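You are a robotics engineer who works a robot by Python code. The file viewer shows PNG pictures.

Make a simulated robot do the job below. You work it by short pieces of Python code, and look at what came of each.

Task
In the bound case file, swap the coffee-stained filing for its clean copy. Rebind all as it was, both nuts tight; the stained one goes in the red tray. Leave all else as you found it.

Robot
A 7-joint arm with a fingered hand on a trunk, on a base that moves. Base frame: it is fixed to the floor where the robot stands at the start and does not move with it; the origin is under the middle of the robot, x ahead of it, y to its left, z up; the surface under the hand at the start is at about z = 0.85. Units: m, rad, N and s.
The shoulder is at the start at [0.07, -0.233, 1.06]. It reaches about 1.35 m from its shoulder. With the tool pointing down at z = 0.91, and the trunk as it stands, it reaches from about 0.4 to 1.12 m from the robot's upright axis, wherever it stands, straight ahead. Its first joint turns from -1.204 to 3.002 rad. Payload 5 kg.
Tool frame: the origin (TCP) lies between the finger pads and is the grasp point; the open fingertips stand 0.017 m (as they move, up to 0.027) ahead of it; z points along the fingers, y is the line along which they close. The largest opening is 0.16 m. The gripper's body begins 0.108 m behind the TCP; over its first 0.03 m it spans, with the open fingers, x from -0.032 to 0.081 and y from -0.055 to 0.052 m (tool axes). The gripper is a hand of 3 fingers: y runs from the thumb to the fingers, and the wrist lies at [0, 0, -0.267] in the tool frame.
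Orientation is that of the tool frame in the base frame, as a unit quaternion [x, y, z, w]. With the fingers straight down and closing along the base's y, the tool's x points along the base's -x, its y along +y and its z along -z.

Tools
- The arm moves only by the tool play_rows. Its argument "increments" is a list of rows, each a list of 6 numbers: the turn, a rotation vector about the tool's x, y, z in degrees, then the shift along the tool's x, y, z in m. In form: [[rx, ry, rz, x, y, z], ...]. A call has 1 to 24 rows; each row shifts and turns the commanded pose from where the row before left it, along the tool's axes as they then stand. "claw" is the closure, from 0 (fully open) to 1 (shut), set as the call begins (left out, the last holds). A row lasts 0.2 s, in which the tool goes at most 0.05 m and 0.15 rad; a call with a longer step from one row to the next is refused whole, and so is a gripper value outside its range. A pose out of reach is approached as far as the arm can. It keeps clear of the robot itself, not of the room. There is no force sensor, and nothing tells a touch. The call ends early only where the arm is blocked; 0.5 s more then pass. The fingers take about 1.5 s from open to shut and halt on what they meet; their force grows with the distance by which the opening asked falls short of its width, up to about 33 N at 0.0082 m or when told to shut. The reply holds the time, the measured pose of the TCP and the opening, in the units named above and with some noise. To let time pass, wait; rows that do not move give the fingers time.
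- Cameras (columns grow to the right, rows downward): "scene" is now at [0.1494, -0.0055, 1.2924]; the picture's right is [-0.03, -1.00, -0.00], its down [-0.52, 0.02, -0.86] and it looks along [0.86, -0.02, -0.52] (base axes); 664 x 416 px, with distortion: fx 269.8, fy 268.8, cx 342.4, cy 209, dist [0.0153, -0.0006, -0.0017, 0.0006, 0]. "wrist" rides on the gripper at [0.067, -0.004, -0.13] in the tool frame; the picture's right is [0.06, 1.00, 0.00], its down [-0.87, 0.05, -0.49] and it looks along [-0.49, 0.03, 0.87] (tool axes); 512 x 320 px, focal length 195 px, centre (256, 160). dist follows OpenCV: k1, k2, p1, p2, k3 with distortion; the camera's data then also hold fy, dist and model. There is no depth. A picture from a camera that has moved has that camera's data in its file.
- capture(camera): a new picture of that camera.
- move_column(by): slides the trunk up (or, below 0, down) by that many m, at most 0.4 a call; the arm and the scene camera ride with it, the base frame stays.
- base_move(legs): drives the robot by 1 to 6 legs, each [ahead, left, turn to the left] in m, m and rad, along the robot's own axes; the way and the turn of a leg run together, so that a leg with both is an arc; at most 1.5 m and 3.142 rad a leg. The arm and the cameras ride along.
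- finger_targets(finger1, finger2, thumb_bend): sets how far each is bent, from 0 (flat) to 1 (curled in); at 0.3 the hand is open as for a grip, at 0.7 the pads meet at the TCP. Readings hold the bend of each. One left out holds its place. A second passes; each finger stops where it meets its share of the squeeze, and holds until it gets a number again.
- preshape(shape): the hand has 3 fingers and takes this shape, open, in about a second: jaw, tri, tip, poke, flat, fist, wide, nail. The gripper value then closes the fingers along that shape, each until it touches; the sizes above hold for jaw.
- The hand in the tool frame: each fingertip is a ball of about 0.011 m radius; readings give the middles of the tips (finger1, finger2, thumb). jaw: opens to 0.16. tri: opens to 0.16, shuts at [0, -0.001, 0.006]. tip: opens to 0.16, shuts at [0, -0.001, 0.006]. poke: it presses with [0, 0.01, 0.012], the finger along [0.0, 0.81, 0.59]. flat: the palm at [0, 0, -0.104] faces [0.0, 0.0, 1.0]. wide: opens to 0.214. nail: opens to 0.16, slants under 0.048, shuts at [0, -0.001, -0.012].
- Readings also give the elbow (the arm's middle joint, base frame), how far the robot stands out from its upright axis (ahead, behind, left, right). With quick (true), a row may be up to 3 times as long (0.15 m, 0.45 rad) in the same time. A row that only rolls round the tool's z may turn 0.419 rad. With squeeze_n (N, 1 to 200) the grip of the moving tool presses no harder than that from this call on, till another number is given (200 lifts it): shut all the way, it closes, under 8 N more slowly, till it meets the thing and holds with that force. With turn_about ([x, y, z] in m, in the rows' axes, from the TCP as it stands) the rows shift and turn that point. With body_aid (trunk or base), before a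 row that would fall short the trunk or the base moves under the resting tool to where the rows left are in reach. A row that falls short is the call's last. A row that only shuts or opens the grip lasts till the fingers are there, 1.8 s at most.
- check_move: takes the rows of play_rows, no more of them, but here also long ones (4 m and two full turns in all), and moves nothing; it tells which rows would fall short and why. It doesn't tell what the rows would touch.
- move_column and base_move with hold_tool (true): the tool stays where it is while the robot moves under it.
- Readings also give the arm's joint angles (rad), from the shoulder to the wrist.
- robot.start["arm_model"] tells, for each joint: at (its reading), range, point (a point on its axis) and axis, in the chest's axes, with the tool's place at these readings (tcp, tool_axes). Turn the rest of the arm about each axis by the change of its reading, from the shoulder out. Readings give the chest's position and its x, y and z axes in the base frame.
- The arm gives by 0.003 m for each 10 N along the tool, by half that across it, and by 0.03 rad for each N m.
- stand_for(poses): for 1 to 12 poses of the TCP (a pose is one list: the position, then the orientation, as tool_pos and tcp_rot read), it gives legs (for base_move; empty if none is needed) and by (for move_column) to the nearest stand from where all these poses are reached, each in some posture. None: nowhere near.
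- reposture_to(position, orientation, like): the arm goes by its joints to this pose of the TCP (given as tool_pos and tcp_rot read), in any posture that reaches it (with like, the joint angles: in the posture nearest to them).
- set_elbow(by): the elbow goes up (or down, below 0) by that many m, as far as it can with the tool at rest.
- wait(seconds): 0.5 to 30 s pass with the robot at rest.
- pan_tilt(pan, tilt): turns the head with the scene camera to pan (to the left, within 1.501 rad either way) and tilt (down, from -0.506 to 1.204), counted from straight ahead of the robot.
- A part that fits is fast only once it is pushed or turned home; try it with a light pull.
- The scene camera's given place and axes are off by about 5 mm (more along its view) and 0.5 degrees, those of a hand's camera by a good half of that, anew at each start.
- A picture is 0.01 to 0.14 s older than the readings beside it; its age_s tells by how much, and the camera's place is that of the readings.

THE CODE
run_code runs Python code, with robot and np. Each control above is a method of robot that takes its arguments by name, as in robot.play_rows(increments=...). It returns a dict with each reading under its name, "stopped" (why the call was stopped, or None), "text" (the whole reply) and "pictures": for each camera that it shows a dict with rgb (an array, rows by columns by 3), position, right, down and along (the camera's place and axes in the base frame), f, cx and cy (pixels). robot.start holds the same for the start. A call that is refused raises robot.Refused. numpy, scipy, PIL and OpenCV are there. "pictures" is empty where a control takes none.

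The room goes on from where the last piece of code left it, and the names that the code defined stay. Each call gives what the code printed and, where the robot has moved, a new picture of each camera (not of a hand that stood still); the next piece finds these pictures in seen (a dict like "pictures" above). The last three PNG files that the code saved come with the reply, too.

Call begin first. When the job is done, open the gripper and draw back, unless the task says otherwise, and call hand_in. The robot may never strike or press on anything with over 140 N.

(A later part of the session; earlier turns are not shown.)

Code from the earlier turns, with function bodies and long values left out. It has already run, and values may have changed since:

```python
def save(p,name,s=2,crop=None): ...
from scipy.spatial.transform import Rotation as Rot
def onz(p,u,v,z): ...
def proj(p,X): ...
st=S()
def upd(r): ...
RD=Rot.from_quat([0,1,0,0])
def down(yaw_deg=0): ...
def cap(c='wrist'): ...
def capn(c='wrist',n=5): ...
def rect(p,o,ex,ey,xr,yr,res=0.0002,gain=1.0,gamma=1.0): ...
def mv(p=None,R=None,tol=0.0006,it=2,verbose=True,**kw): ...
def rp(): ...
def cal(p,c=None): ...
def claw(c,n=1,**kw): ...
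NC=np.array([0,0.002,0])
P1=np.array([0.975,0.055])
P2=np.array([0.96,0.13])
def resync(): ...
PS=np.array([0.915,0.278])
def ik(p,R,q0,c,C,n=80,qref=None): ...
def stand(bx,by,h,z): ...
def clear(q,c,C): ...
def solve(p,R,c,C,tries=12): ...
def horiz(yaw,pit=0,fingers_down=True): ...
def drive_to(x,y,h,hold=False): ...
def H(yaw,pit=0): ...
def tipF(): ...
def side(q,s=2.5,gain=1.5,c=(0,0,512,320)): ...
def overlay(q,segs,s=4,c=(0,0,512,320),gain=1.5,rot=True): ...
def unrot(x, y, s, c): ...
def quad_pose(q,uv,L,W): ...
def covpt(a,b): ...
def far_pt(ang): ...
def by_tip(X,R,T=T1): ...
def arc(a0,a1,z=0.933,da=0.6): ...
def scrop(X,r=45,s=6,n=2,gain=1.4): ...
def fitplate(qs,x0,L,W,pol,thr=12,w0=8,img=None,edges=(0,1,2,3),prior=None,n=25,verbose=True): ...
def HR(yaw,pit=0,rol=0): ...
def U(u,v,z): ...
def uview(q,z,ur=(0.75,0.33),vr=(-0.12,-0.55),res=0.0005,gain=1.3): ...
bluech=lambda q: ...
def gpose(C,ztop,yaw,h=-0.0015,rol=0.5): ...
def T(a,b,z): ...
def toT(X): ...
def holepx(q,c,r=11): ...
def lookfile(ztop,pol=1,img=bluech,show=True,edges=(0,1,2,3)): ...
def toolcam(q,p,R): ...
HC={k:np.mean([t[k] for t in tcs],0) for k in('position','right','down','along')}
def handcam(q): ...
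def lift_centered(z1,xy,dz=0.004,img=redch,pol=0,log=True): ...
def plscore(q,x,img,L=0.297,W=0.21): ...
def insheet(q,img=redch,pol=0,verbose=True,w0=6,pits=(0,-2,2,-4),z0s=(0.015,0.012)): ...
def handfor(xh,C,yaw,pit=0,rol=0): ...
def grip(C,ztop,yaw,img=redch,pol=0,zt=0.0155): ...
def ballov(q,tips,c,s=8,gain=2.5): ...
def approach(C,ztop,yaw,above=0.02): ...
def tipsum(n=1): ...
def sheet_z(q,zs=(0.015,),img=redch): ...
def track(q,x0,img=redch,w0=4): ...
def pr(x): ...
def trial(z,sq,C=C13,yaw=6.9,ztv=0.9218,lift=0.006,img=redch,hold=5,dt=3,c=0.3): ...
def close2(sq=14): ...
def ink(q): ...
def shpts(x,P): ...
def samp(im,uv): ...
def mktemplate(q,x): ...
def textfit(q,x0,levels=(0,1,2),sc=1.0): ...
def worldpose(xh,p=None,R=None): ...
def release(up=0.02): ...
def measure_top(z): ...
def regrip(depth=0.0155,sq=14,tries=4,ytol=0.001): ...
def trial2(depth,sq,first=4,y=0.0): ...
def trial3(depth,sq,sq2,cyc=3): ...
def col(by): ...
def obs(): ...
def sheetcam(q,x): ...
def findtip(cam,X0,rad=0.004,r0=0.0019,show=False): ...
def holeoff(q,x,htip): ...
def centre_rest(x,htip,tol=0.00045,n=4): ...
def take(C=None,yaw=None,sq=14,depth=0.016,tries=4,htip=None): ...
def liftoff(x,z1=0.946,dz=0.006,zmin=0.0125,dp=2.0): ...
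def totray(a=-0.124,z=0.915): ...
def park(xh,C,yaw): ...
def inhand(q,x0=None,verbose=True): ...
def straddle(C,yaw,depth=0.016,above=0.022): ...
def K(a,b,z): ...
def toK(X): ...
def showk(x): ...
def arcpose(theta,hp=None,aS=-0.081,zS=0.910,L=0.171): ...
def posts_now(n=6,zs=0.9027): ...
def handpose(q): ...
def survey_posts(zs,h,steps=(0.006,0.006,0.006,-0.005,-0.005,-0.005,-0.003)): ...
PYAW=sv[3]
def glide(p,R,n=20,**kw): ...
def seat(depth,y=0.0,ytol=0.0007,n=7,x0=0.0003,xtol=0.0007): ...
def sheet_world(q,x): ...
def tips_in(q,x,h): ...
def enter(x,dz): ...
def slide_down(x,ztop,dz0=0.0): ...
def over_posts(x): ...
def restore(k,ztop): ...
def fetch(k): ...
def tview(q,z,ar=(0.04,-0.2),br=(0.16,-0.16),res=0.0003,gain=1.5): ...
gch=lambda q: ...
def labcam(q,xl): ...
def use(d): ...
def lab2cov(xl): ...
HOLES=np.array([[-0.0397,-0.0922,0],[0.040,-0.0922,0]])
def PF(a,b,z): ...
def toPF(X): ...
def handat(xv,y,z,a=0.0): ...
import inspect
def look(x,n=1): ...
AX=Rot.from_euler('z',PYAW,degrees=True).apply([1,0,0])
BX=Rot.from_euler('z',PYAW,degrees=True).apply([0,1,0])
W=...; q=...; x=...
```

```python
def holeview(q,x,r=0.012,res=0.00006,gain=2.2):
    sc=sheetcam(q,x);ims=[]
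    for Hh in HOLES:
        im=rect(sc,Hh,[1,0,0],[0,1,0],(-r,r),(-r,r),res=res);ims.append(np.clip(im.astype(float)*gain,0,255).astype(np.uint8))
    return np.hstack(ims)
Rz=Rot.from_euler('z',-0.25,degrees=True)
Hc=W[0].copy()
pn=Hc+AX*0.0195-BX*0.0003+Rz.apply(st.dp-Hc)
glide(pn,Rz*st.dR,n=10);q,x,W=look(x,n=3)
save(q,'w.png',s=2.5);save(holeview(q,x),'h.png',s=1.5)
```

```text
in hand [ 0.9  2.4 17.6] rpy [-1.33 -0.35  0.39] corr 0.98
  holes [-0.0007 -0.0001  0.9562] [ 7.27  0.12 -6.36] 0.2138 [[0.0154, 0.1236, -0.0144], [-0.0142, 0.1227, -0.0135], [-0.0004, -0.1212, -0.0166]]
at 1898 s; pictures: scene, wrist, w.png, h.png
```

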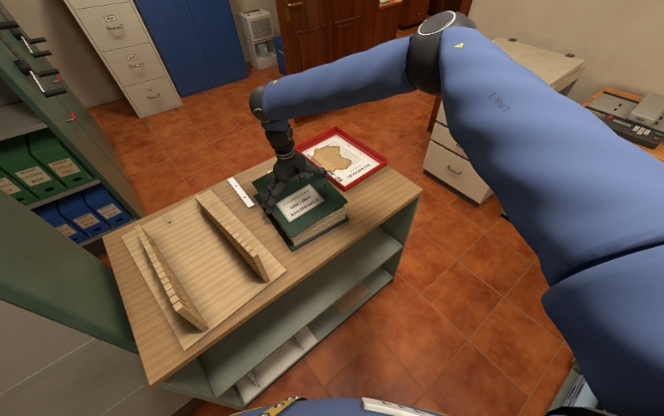

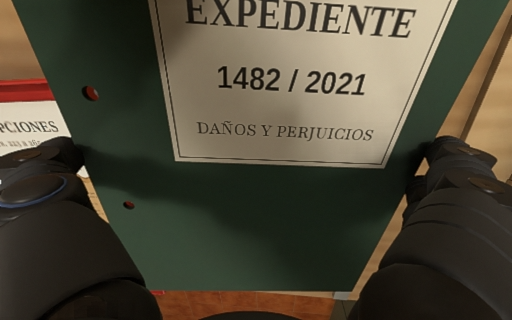

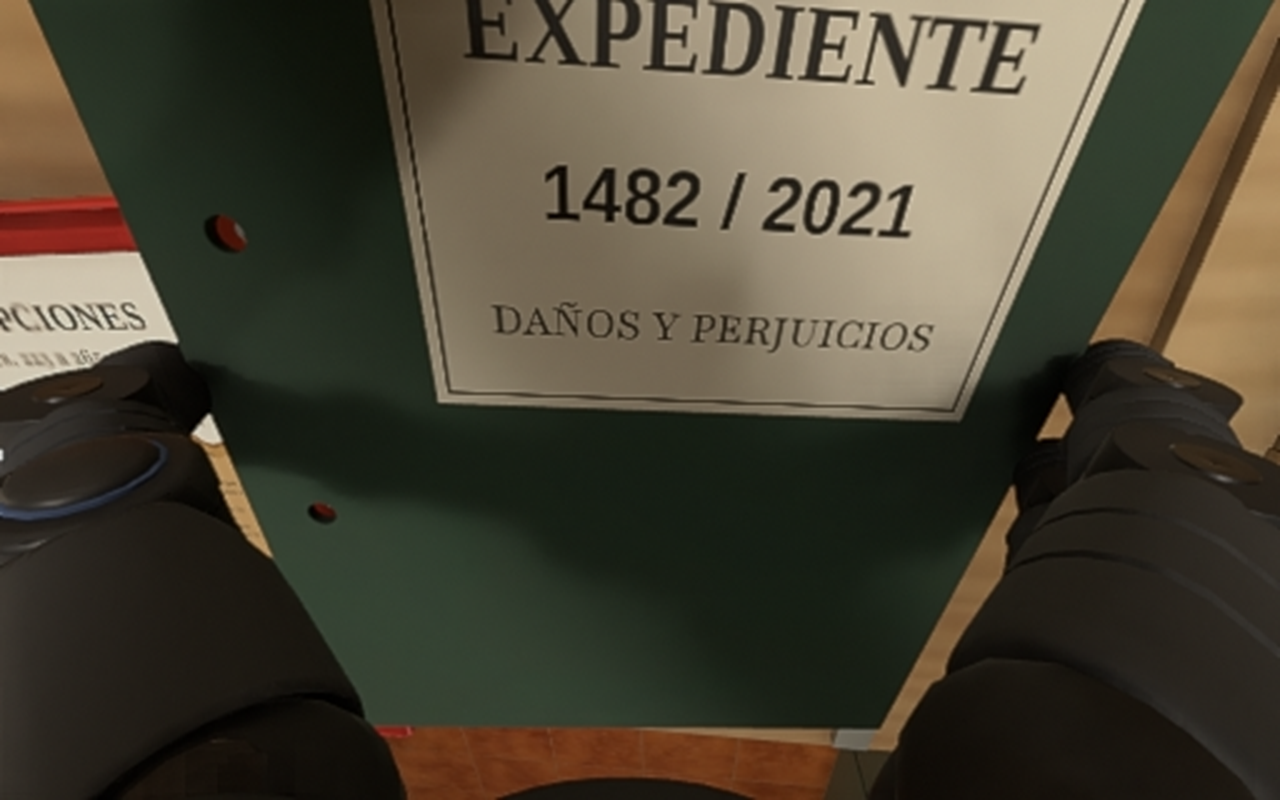

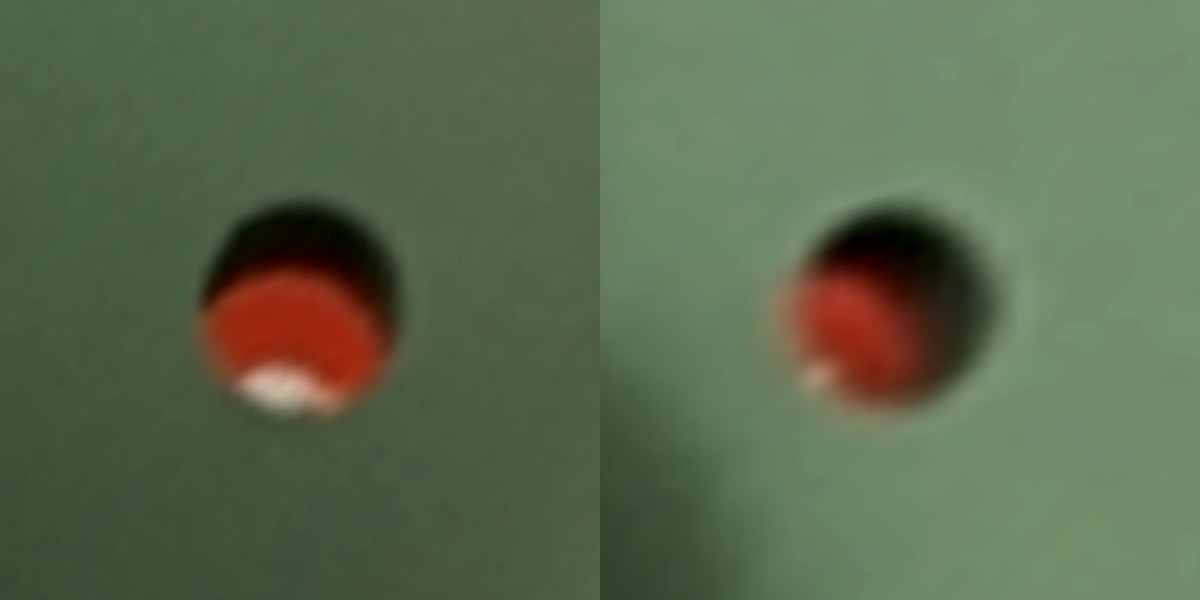

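```python
def lower_spine(Hc,d,L=0.197,shift=np.zeros(3),n=8):
    Rr=Rot.from_rotvec(AX*d/L);piv=Hc-[0,0,0.0015]
    glide(piv+shift-[0,0,d]+Rr.apply(st.dp-piv),Rr*st.dR,n=n)
lower_spine(W[0],0.007,shift=BX*0.0002+AX*0.0002);q,x,W=look(x,n=2);print(np.round((st.p-st.dp)*1e3,1))
save(q,'w.png',s=2.5);save(holeview(q,x),'h.png',s=1.5)
```

```text
in hand [ 1.   2.5 17.2] rpy [-1.3  -0.48  0.33] corr 0.98
  holes [-0.0002  0.0007  0.9498] [ 7.11 -0.1  -4.47] 0.2138 [[0.0154, 0.1236, -0.0144], [-0.0149, 0.1223, -0.0143], [-0.0004, -0.1212, -0.0166]]
[0.1 0.5 1.2]
at 1899 s; pictures: scene, wrist, w.png, h.png
```

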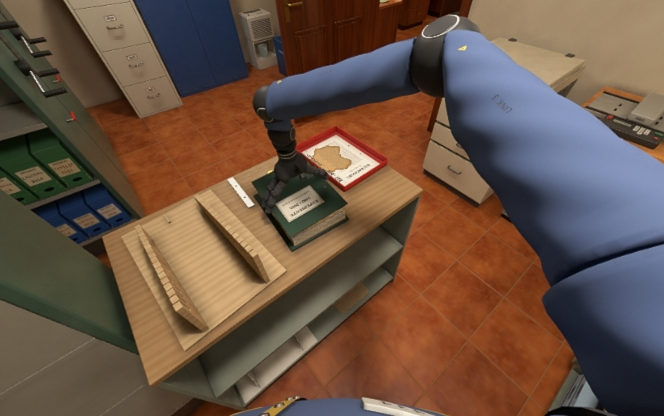

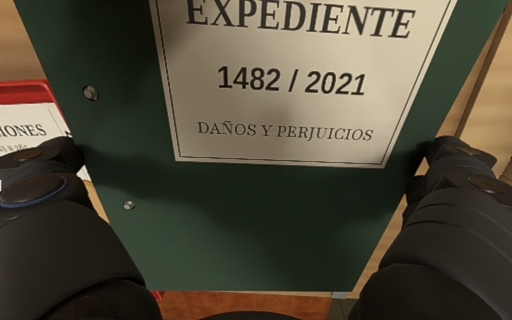

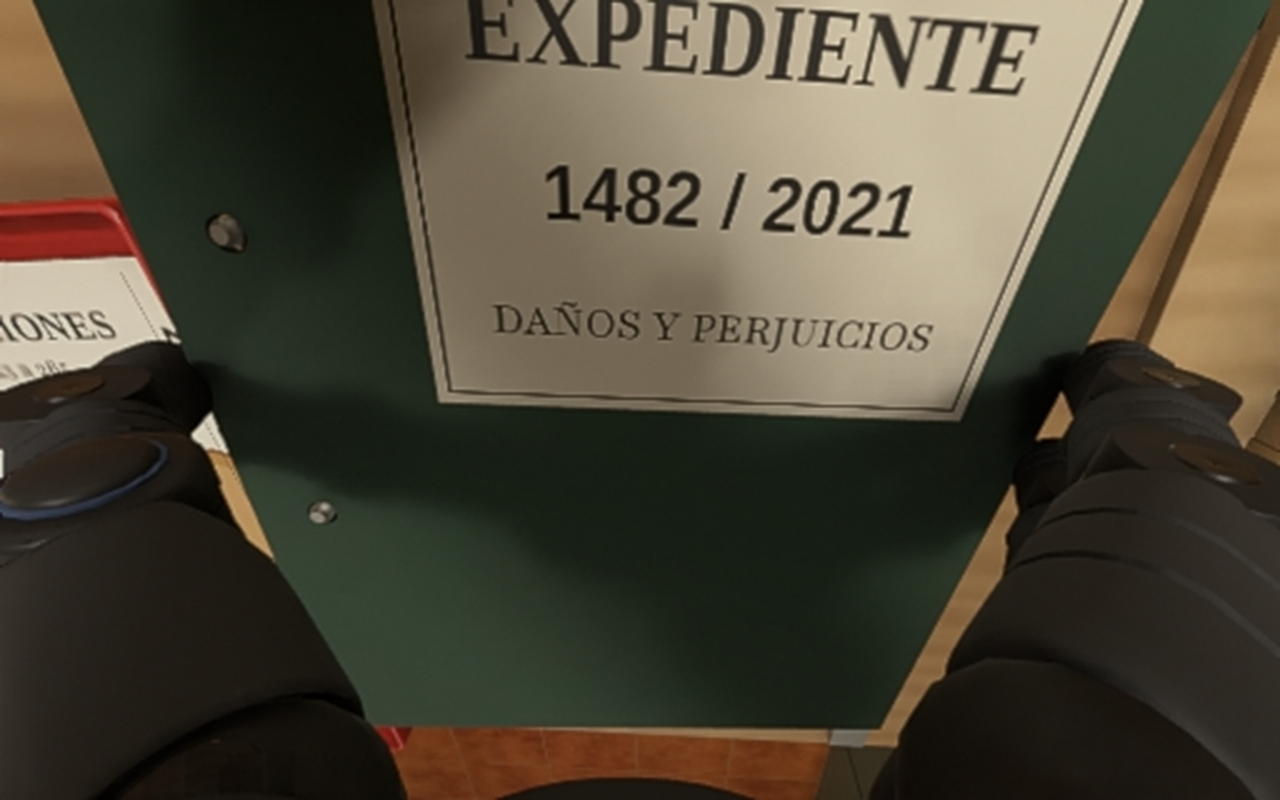

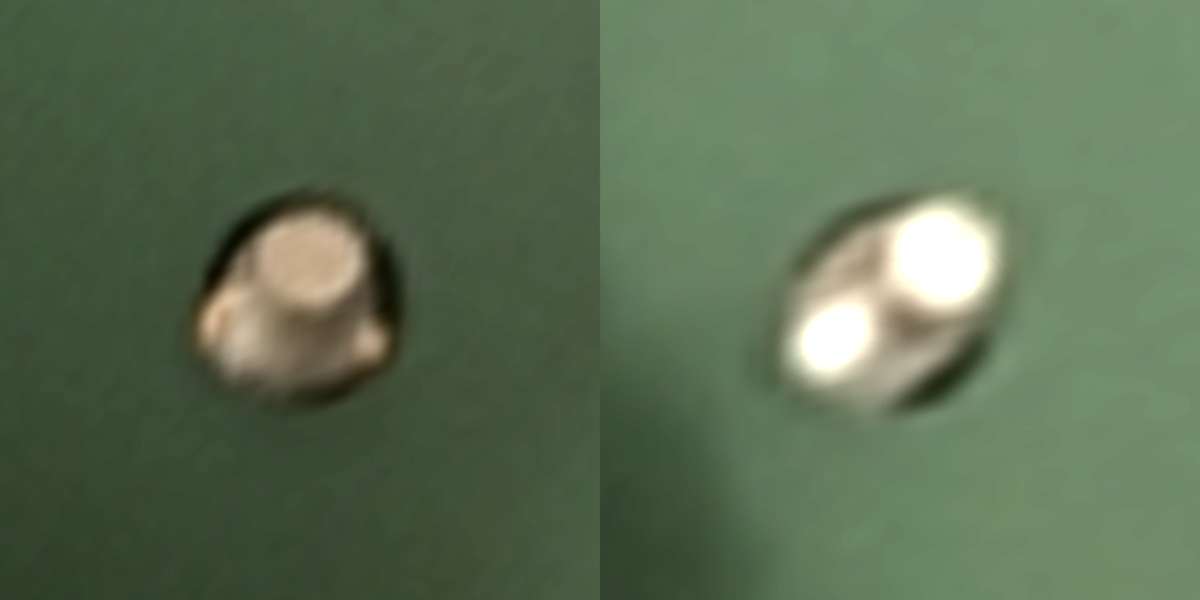

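```python
lower_spine(W[0],0.008,shift=-BX*0.0002);q,x,W=look(x,n=2);print(np.round((st.p-st.dp)*1e3,1))
if abs(W[0][2]-0.942)<0.002:
    lower_spine(W[0],min(0.007,W[0][2]-0.9348));q,x,W=look(x,n=2);print(np.round((st.p-st.dp)*1e3,1))
save(q,'w.png',s=2.5)
```

```text
in hand [ 0.9  2.6 16.9] rpy [-1.35 -0.3   0.34] corr 0.98
  holes [-0.0002  0.0011  0.9414] [ 7.14 -0.   -2.15] 0.2138 [[0.0146, 0.1216, -0.0141], [-0.0149, 0.1223, -0.0143], [-0.0004, -0.1212, -0.0166]]
[0.6 1.3 1.2]
in hand [ 1.   2.7 17.1] rpy [-1.63 -0.35  0.33] corr 0.98
  holes [ 0.0001 -0.      0.9354] [ 7.06 -0.11 -0.25] 0.2138 [[0.0146, 0.1216, -0.0141], [-0.0149, 0.1223, -0.0143], [-0.0004, -0.1212, -0.0166]]
[1.  0.4 1.6]
at 1903 s; pictures: scene, wrist, w.png
```

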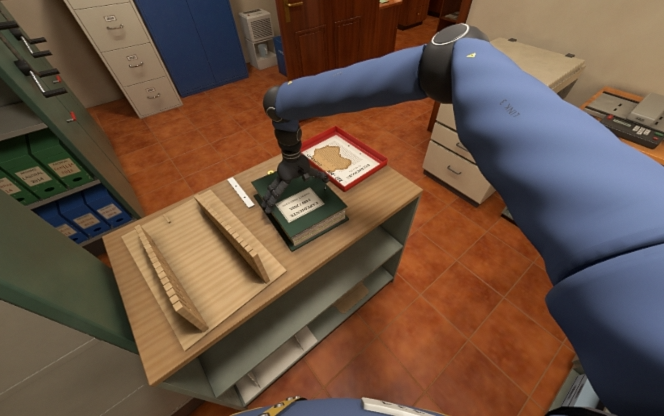

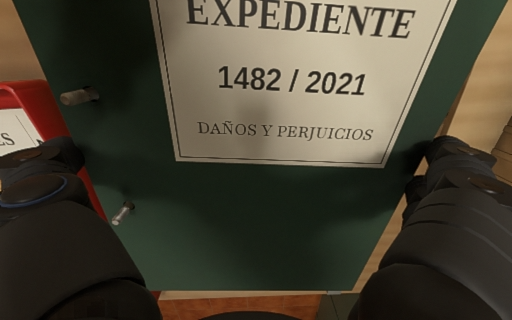

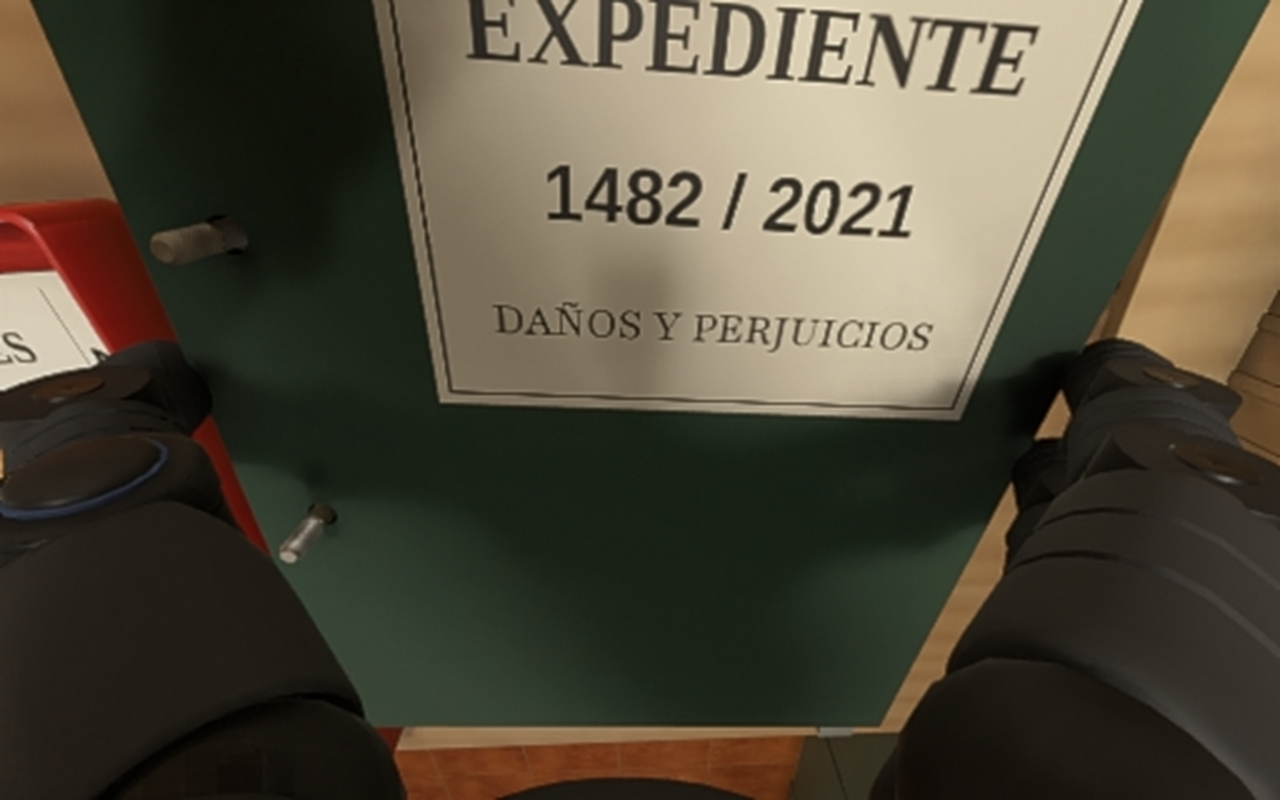

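```python
upd(robot.finger_targets(finger1=0,finger2=0));q,x,W=look(x)
Rh=st.dR*RD.inv()
glide(st.dp+Rh.apply([0,-0.002,0.003]),st.dR,n=4);q,x,W=look(x)
for by in (0.006,0.01,0.02):
    col(by);q,x,W=look(x-[0,0,by,0,0,0])
col(0.04)
q=cal(cap());save(q,'w.png',s=2.5);save(scrop(PF(0,0.09,0.92),r=70,s=6),'s.png',s=1)
```

```text
in hand [ 1.4  2.7 17.7] rpy [-1.55 -0.37  0.26] corr 0.98
  holes [-0.0007  0.0011  0.9353] [ 7.1  -0.14 -0.26] 0.2326 [[0.0143, 0.125, -0.0161], [-0.0153, 0.1229, -0.0147], [-0.0003, -0.1226, -0.0175]]
in hand [ 1.8  5.7 14.6] rpy [-1.4  -0.36  0.39] corr 0.98
  holes [0.0002 0.0004 0.9351] [ 7.21 -0.07 -0.24] 0.2334 [[0.0153, 0.1268, -0.016], [-0.0145, 0.127, -0.0171], [-0.0003, -0.1203, -0.017]]
in hand [1.5 5.4 9.1] rpy [-1.36 -0.4   0.37] corr 0.98
  holes [-0.0001  0.0003  0.9349] [ 7.19 -0.19 -0.17] 0.2303 [[0.0153, 0.1247, -0.0157], [-0.0151, 0.1256, -0.0166], [-0.0003, -0.1203, -0.017]]
in hand [ 1.9  4.6 -1. ] rpy [-1.33 -0.41  0.37] corr 0.99
  holes [-0.0004  0.0003  0.9346] [ 7.21 -0.09 -0.2 ] 0.2311 [[0.0152, 0.1249, -0.0164], [-0.0151, 0.1256, -0.0166], [-0.0003, -0.1203, -0.017]]
in hand [  1.3   5.  -21. ] rpy [-1.34 -0.4   0.38] corr 0.99
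  holes [-0.0005  0.0009  0.9354] [ 7.22 -0.09 -0.17] 0.2311 [[0.0152, 0.1249, -0.0164], [-0.0151, 0.1256, -0.0166], [-0.0003, -0.1203, -0.017]]
at 1910 s; pictures: scene, wrist, w.png, s.png
```

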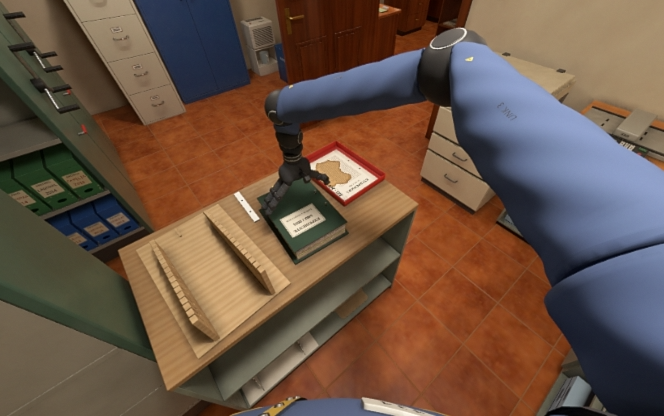

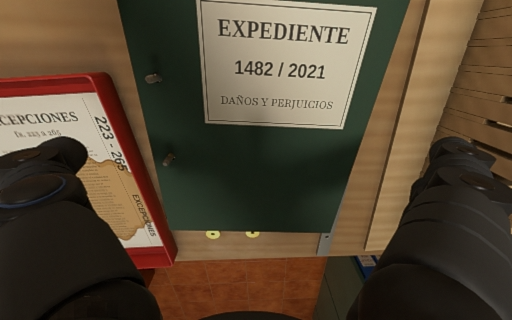

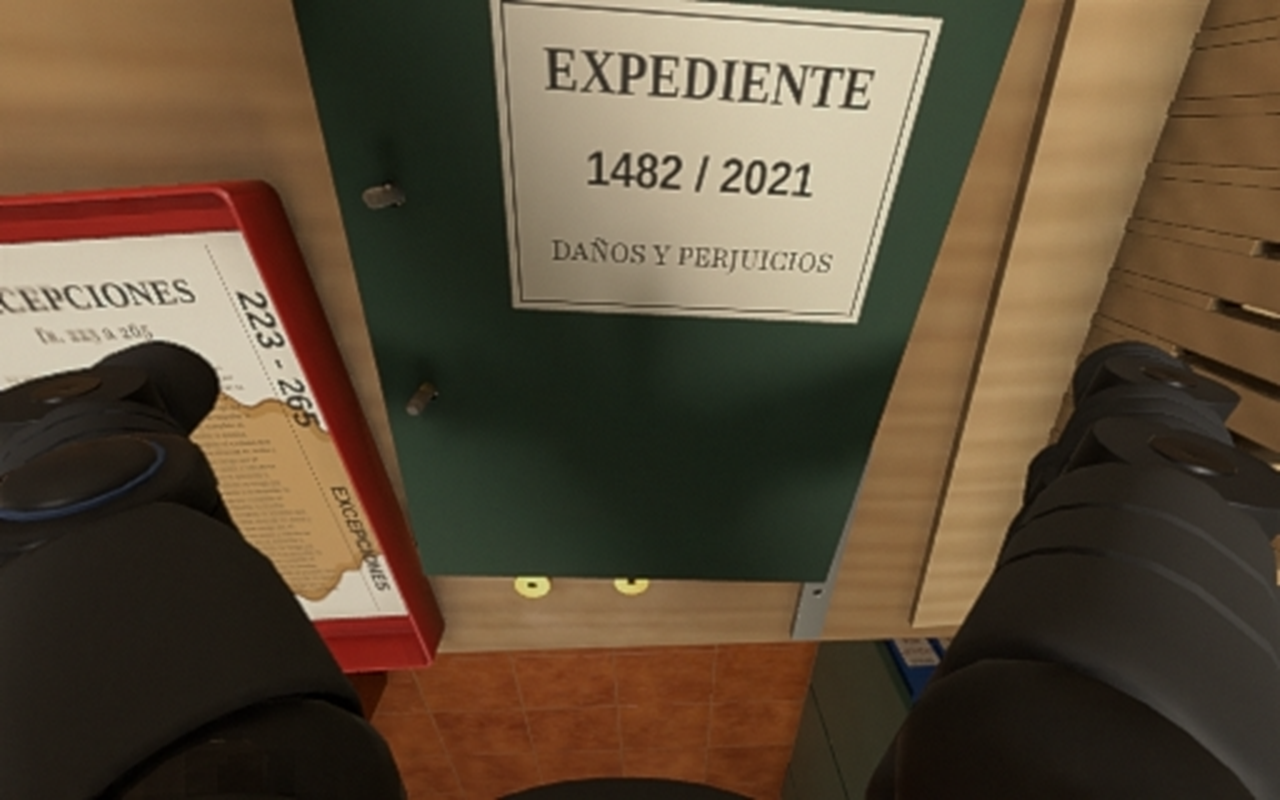

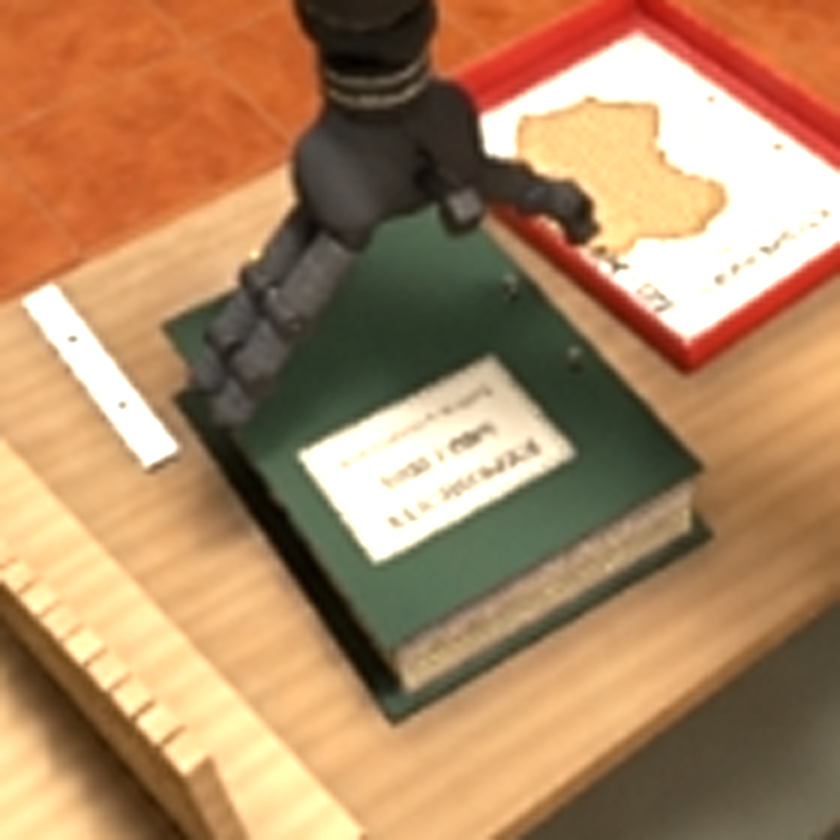

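```python
mv([st.dp[0],st.dp[1],1.13],down(7),it=0,step=0.02)
upd(robot.preshape(shape='nail'));claw(0.8,squeeze_n=25)
print(st.r['text'])
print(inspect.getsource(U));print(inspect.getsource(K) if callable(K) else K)
```

```text
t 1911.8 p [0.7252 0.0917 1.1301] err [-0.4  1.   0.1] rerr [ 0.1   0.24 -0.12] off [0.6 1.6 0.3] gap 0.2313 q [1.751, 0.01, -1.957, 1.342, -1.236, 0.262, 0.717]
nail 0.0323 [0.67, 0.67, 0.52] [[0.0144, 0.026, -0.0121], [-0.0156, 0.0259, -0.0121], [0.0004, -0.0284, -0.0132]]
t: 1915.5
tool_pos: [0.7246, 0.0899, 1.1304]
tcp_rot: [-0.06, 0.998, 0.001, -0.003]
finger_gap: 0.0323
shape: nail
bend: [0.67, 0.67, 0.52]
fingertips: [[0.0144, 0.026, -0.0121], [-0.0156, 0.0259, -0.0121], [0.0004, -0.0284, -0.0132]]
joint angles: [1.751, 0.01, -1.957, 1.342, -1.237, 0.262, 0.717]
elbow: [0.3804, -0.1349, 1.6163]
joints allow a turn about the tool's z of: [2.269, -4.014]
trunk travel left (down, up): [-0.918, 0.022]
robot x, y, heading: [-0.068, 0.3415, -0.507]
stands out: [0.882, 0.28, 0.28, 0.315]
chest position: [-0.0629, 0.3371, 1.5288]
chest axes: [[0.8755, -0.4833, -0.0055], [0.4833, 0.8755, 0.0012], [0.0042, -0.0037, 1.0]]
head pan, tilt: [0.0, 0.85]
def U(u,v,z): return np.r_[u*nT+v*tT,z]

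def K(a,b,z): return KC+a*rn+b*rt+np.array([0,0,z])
at 1916 s; pictures: scene, wrist
```

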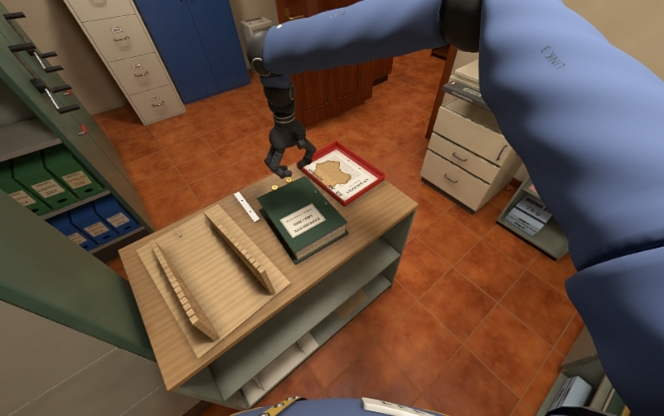

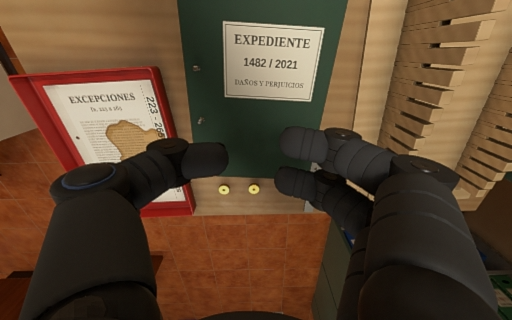

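```python
drive_to(0.0,0.095,0.0)
rp()
mv([0.80,0.12,1.13],down(7),it=0,step=0.03)
r=upd(robot.move_column(by=-0.14,hold_tool=True));print(r['stopped'],r['chest position']);resync();rp()
upd(robot.pan_tilt(pan=-0.0,tilt=0.75))
print(st.r['text'])
```

```text
None {} [-0.0025, 0.0947, -0.002] [0.882, 0.28, 0.28, 0.312]
t 1919.3 p [0.8153 0.2598 1.1308] err [0. 0. 0.] rerr [0. 0. 0.] off [0. 0. 0.] gap 0.0315 q [1.752, 0.009, -1.957, 1.342, -1.239, 0.26, 0.717]
t 1920.9 p [0.7991 0.1209 1.1287] err [-0.9  0.9 -1.3] rerr [-0.32 -0.36  0.22] off [0. 0. 0.] gap 0.0315 q [1.772, 0.251, -1.965, 1.578, -1.232, 0.18, 1.197]
None [0.0052, 0.0932, 1.3905]
t 1924.2 p [0.7986 0.1195 1.13  ] err [0. 0. 0.] rerr [0. 0. 0.] off [0. 0. 0.] gap 0.0315 q [1.927, 0.267, -1.895, 1.595, -1.339, 0.325, 1.189]
t: 1925.2
tool_pos: [0.7974, 0.119, 1.1304]
tcp_rot: [-0.062, 0.998, -0.002, 0.002]
finger_gap: 0.0315
shape: nail
bend: [0.67, 0.67, 0.52]
fingertips: [[0.0144, 0.026, -0.0121], [-0.0156, 0.0259, -0.0121], [0.0004, -0.0283, -0.0127]]
joint angles: [1.925, 0.267, -1.895, 1.597, -1.339, 0.325, 1.189]
elbow: [0.5873, -0.2506, 1.5696]
trunk travel left (down, up): [-0.78, 0.16]
robot x, y, heading: [-0.0025, 0.0947, -0.002]
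stands out: [0.855, 0.28, 0.28, 0.438]
chest position: [0.0051, 0.0932, 1.3905]
chest axes: [[1.0, 0.0008, -0.0052], [-0.0008, 1.0, 0.0022], [0.0052, -0.0022, 1.0]]
head pan, tilt: [0.0, 0.75]
at 1925 s; pictures: scene, wrist
```

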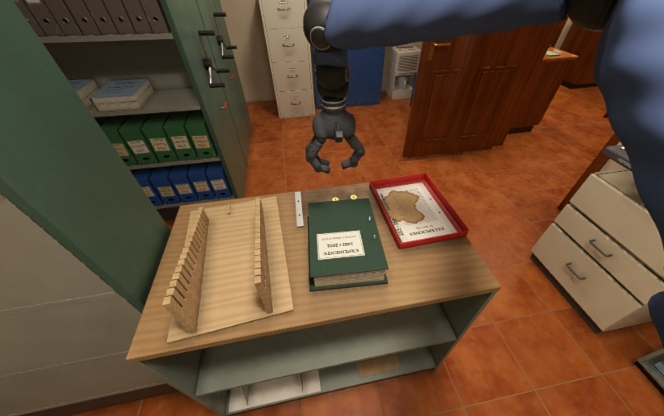

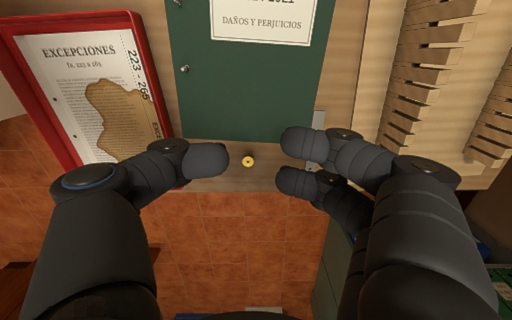

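```python
print(NC,HC,PS,P1,P2)
mv(PF(0,0,1.05),down(PYAW),it=0,step=0.03,verbose=False)
mv(PF(0,0,0.985),down(PYAW),it=2,step=0.015)
q=cal(capn(n=3));save(q,'w.png',s=2.5)
```

```text
[0.    0.002 0.   ] {'position': array([-0.0638, -0.0009,  0.1288]), 'right': array([-0.0609,  0.9981, -0.0024]), 'down': array([0.87  , 0.0543, 0.4901]), 'along': array([ 0.4893,  0.0277, -0.8717])} [0.915 0.278] [0.975 0.055] [0.96 0.13]
t 1929.8 p [0.7389 0.0027 0.9861] err [ 0.6 -1.1  1.1] rerr [-0.12  0.11 -0.52] off [ 2.2 -1.2  1.2] gap 0.0315 q [1.854, 0.452, -2.075, 1.829, -1.148, 0.148, 1.23]
at 1930 s; pictures: scene, wrist, w.png
```

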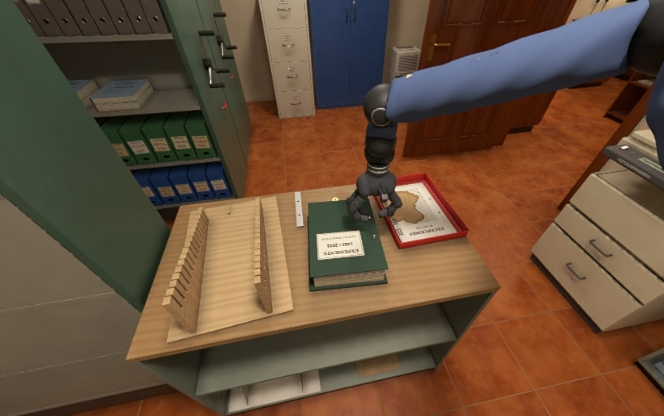

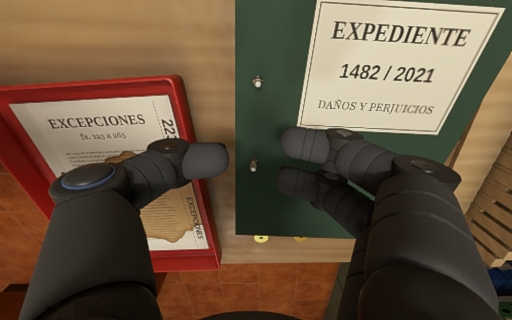

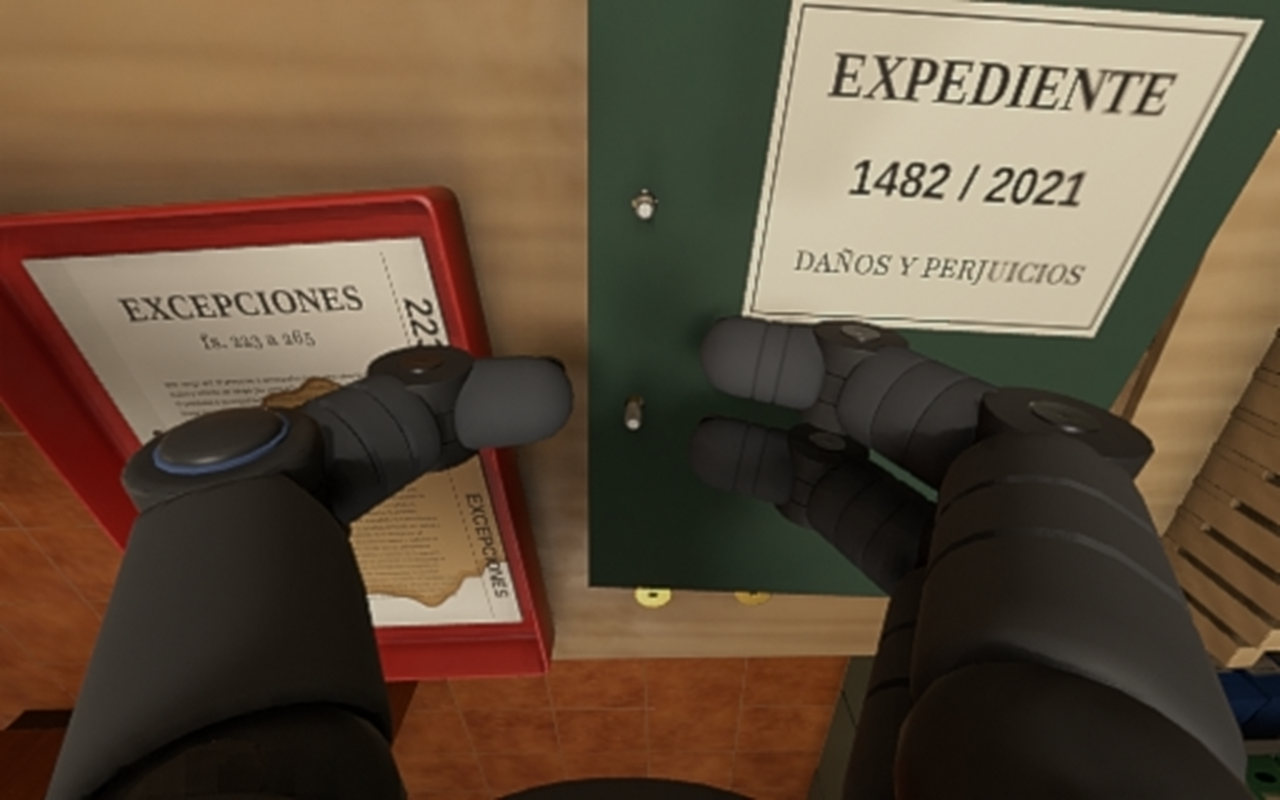

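```python
def coverfit(q,verbose=False):
    p,Rm,_=handpose(q);Cw=PF(0,0.0922,0.9348);Rw=Rot.from_euler('z',PYAW,degrees=True)
    x0=np.r_[Rm.inv().apply(Cw-p),(Rm.inv()*Rw).as_rotvec()]
    x,c=textfit(handcam(q),x0)
    if verbose or c<0.85: print(pr(x),'corr %.2f'%c)
    return x,c
out=[];obs=[[],[]]
for by in (0,0.01,0.01,-0.01,-0.01,-0.008,-0.005):
    if by: col(by)
    q=cal(capn(n=2));x,c=coverfit(q,True);sc=sheetcam(q,x)
    t=[findtip(sc,Hh+[0,0,0.0168],rad=0.003) for Hh in HOLES]
    p,Rm,d=handpose(q);Wd=p+Rm.apply(shpts(x,np.array([a[0] for a in t])))
    print(np.round([(a[0]-Hh)[:2]*1e3 for a,Hh in zip(t,HOLES)],1).tolist(),[round(a[1],2) for a in t],np.round([toPF(w) for w in Wd],4).tolist())
    out.append((q,x,t,Wd))
save(holeview(q,x,r=0.02,res=0.0001),'h.png',s=1.5);print(st.p)
```

```text
in hand [ -2.1  94.2 -52.2] rpy [-0.12 -0.17  0.56] corr 0.99
[[0.0, -0.4], [-0.1, -0.7]] [0.98, 0.98] [[-0.0405, -0.0, 0.9515], [0.0391, -0.0002, 0.9514]]
in hand [ -2.3  94.4 -62.1] rpy [-0.11 -0.2   0.5 ] corr 0.98
[[0.1, -0.3], [0.2, -0.6]] [0.98, 0.96] [[-0.0403, -0.0008, 0.9512], [0.0395, -0.0009, 0.9511]]
in hand [ -2.1  94.1 -71.5] rpy [-0.12 -0.21  0.5 ] corr 0.98
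[[0.0, -0.4], [0.3, -0.7]] [0.98, 0.94] [[-0.0408, 0.0003, 0.9509], [0.0392, 0.0001, 0.9508]]
in hand [ -2.2  94.1 -62.8] rpy [-0.14 -0.15  0.5 ] corr 0.98
[[0.1, -0.4], [0.2, -0.7]] [0.98, 0.94] [[-0.0409, 0.0001, 0.9519], [0.0389, -0.0001, 0.9518]]
in hand [ -2.   93.9 -53.1] rpy [-0.14 -0.13  0.52] corr 0.98
[[0.0, -0.5], [0.2, -0.7]] [0.98, 0.97] [[-0.0394, 0.0002, 0.9516], [0.0405, 0.0002, 0.9515]]
in hand [ -2.   94.2 -44.3] rpy [-0.13 -0.21  0.51] corr 0.99
[[0.0, -0.4], [0.0, -0.7]] [0.98, 0.98] [[-0.0408, -0.0004, 0.9511], [0.0389, -0.0005, 0.9511]]
in hand [ -2.5  94.1 -39.8] rpy [-0.08 -0.21  0.48] corr 0.99
[[0.1, -0.5], [0.2, -0.7]] [0.98, 0.98] [[-0.0402, 0.0008, 0.9513], [0.0396, 0.0007, 0.9512]]
[0.7401 0.0037 0.9739]
at 1935 s; pictures: scene, wrist, h.png
```

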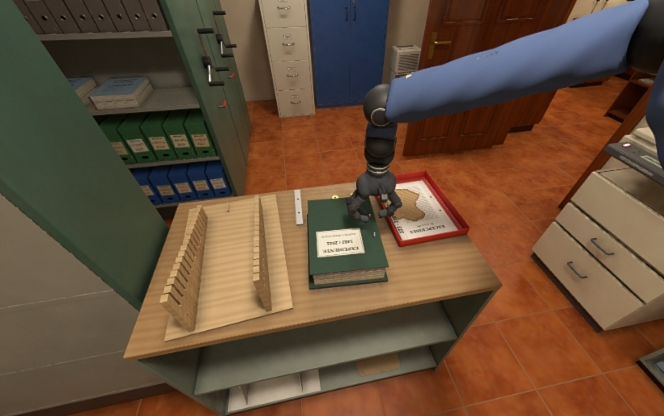

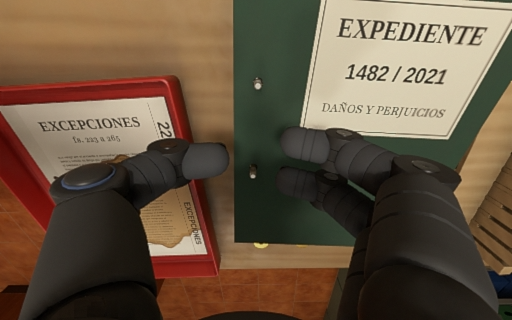

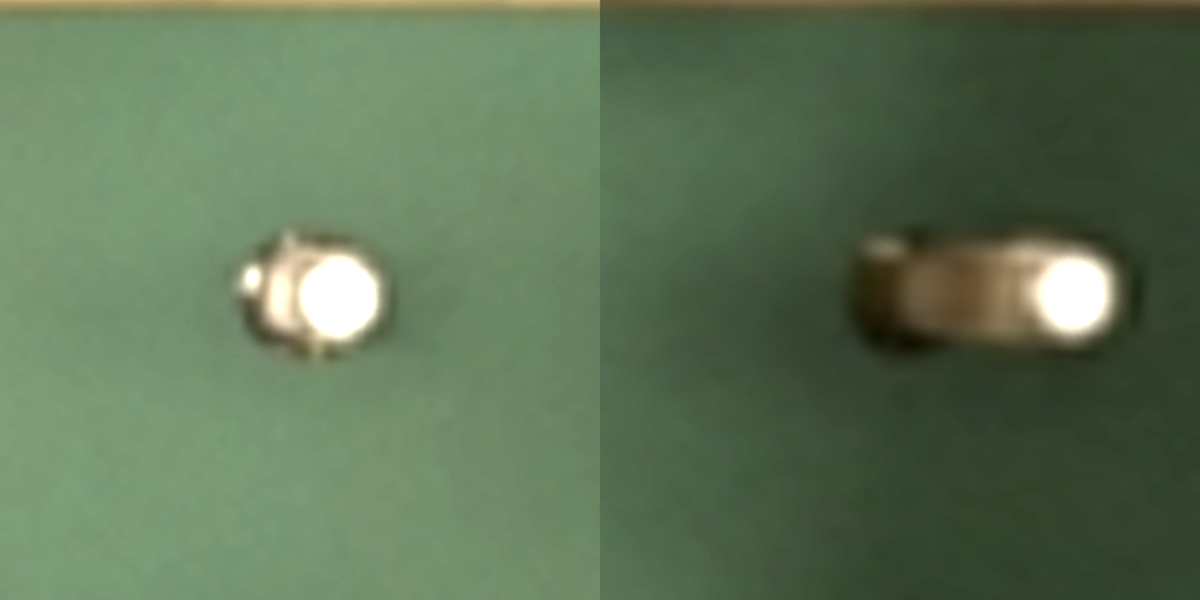

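```python
TIPS=np.array([HOLES[0]+[0.00005,-0.0004,0.0168],HOLES[1]+[0.00015,-0.0007,0.0168]])
mv(PF(0,0,1.04),it=0,step=0.02,verbose=False)
mv([0.915,0.277,1.04],down(10),it=0,step=0.03,verbose=False)
q0=cal(capn(n=2));save(q0,'w0.png',s=2)
mv([0.915,0.277,0.96],down(10),it=1,step=0.02)
q=cal(capn(n=3));save(q,'w.png',s=2.5)
```

```text
t 1941.9 p [0.9145 0.2759 0.96  ] err [-0.5 -1.1  0. ] rerr [-0.23 -0.02 -0.24] off [ 0.1 -0.2  0.6] gap 0.0315 q [1.731, -0.152, -2.115, 0.951, -1.182, 0.445, 0.981]
at 1942 s; pictures: scene, wrist, w0.png, w.png
```

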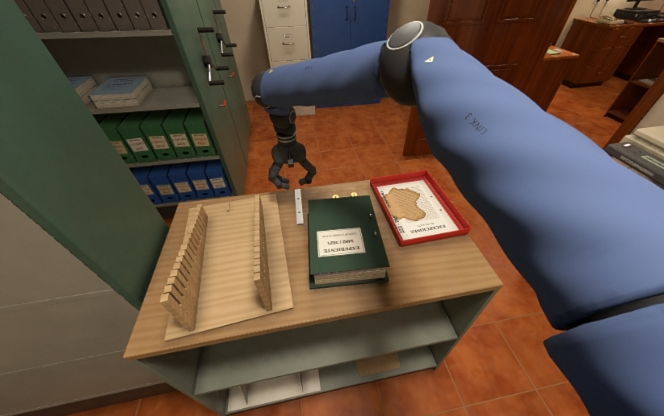

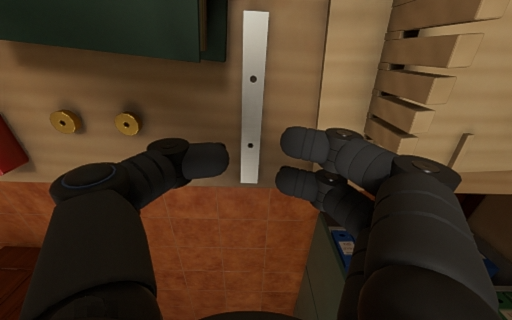

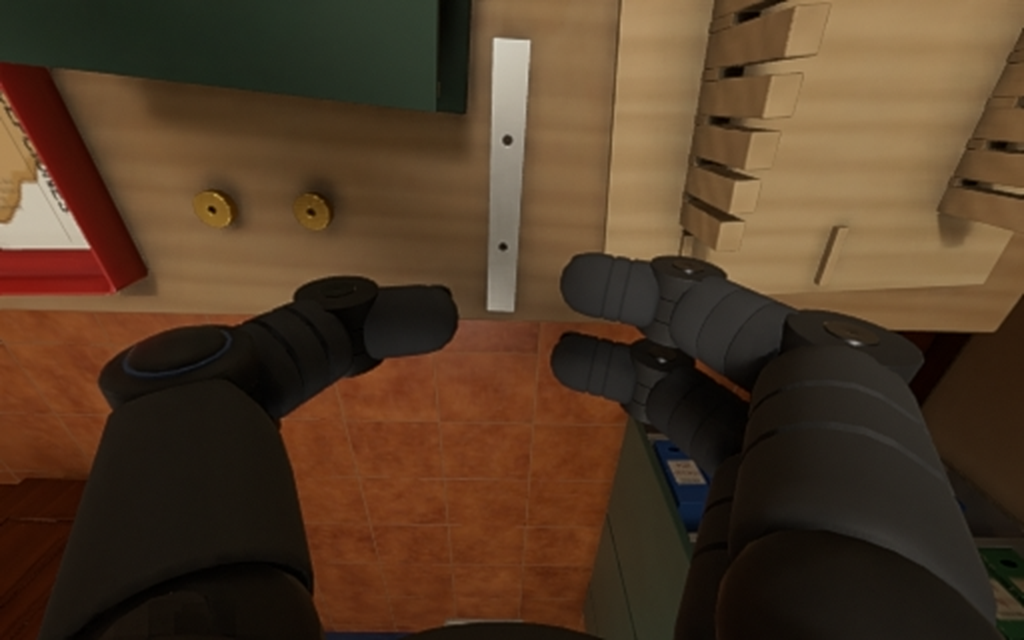

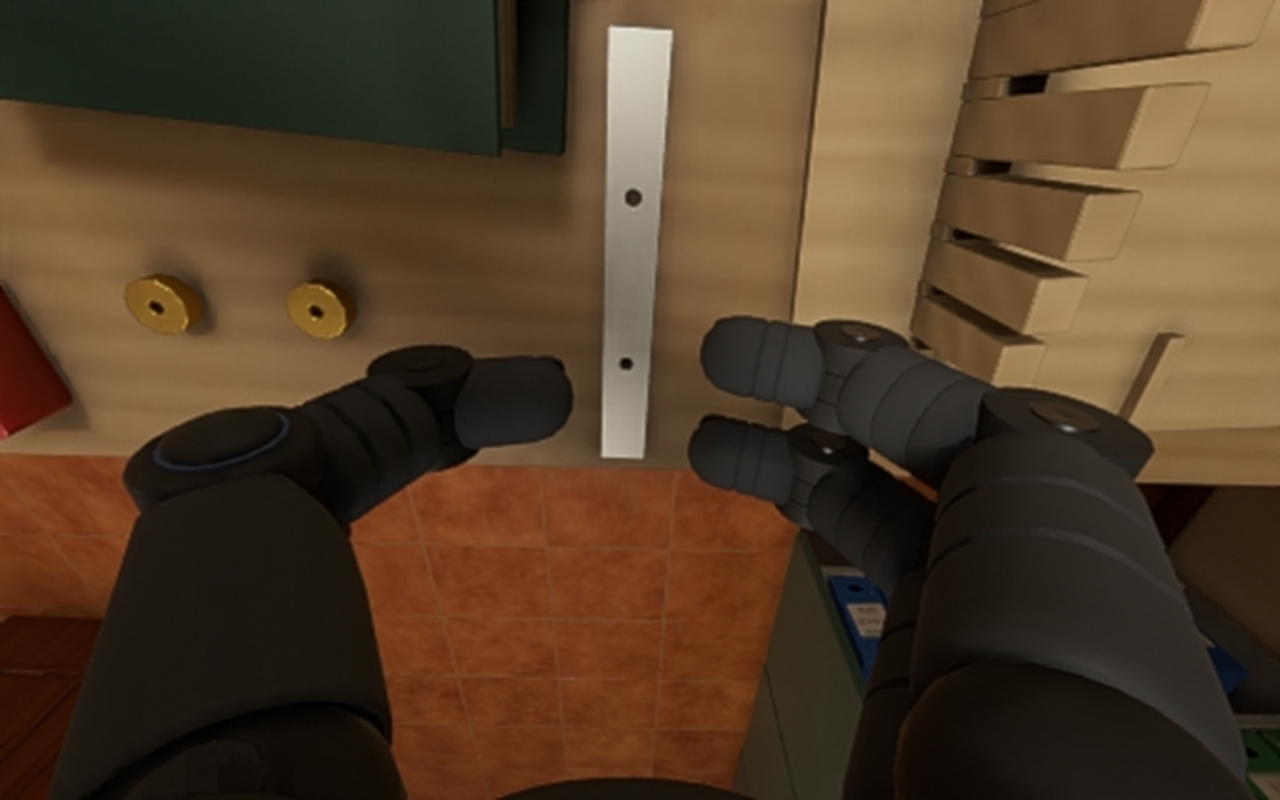

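```python
def darkblob(q,uv,r=7):
    g=q.get('f32',q['rgb'].astype(np.float32)).sum(2);u,v=np.round(uv).astype(int)
    w=g[v-r:v+r+1,u-r:u+r+1];bg=np.percentile(w,75);lo=w.min();m=np.clip(((bg+lo)/2+0.25*(bg-lo)-w)/(0.5*(bg-lo)),0,1)
    yy,xx=np.mgrid[-r:r+1,-r:r+1];m=m*(np.hypot(xx,yy)<=r)
    return np.array([u+(m*xx).sum()/m.sum(),v+(m*yy).sum()/m.sum()])
h1=[darkblob(q,[633/2.5,197/2.5],6),darkblob(q,[626/2.5,363/2.5],5)]
h0=[darkblob(q0,[507/2,140/2],5),darkblob(q0,[503/2,246/2],4)]
for z in (0.859,0.861,0.863):
    for qq,h in((q,h1),(q0,h0)):
        A,B=[onz(qq,*u,z) for u in h];print(z,np.round((A+B)/2,4),round(np.linalg.norm(A-B),4),round(np.degrees(np.arctan2(*(B-A)[[1,0]])),2))
```

```text
0.859 [0.9174 0.2727 0.859 ] 0.0802 10.09
0.859 [0.9181 0.273  0.859 ] 0.0803 10.08
0.861 [0.9168 0.2727 0.861 ] 0.0795 10.09
0.861 [0.9177 0.273  0.861 ] 0.0798 10.08
0.863 [0.9163 0.2726 0.863 ] 0.0788 10.09
0.863 [0.9173 0.2729 0.863 ] 0.0793 10.08
at 1942 s; pictures: none, as the robot has not moved
```

```python
SC=np.array([0.9171,0.2728]);SY=10.1
pS=np.r_[SC,0]+Rot.from_euler('z',SY,degrees=True).apply([0,0.001,0])
mv(pS+[0,0,0.90],down(SY),it=0,step=0.02,verbose=False)
mv(pS+[0,0,0.868],down(SY),it=2,step=0.01)
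q=cal(capn(n=2));save(q,'w.png',s=2.5)
def strip_holes(q,z):
    # expected from the hand
    h=handcam(q);out=[]
    for a,r in((-0.04,9),(0.04,7)):
        uv=darkblob(q,proj(h,[a,0,z])[0],r+3);uv=darkblob(q,uv,r);out.append(uv)
    return out
p,Rm,_=handpose(q);z=0.860-p[2]
hs=strip_holes(q,z);print(hs,[np.round(onz(handcam(q),*u,z)*1e3,1) for u in hs])
```

```text
t 1945.7 p [0.9159 0.274  0.8676] err [-1.   0.2 -0.4] rerr [ 0.25 -0.21 -0.23] off [1.2 0.1 0.3] gap 0.0315 q [1.614, -0.169, -2.157, 0.88, -1.11, 0.393, 0.963]
[array([255.3359,  92.5742]), array([250.6849, 187.3879])] [array([-39. ,  -0.2,  -8.3]), array([41. ,  0.5, -8.3])]
at 1946 s; pictures: scene, wrist, w.png
```

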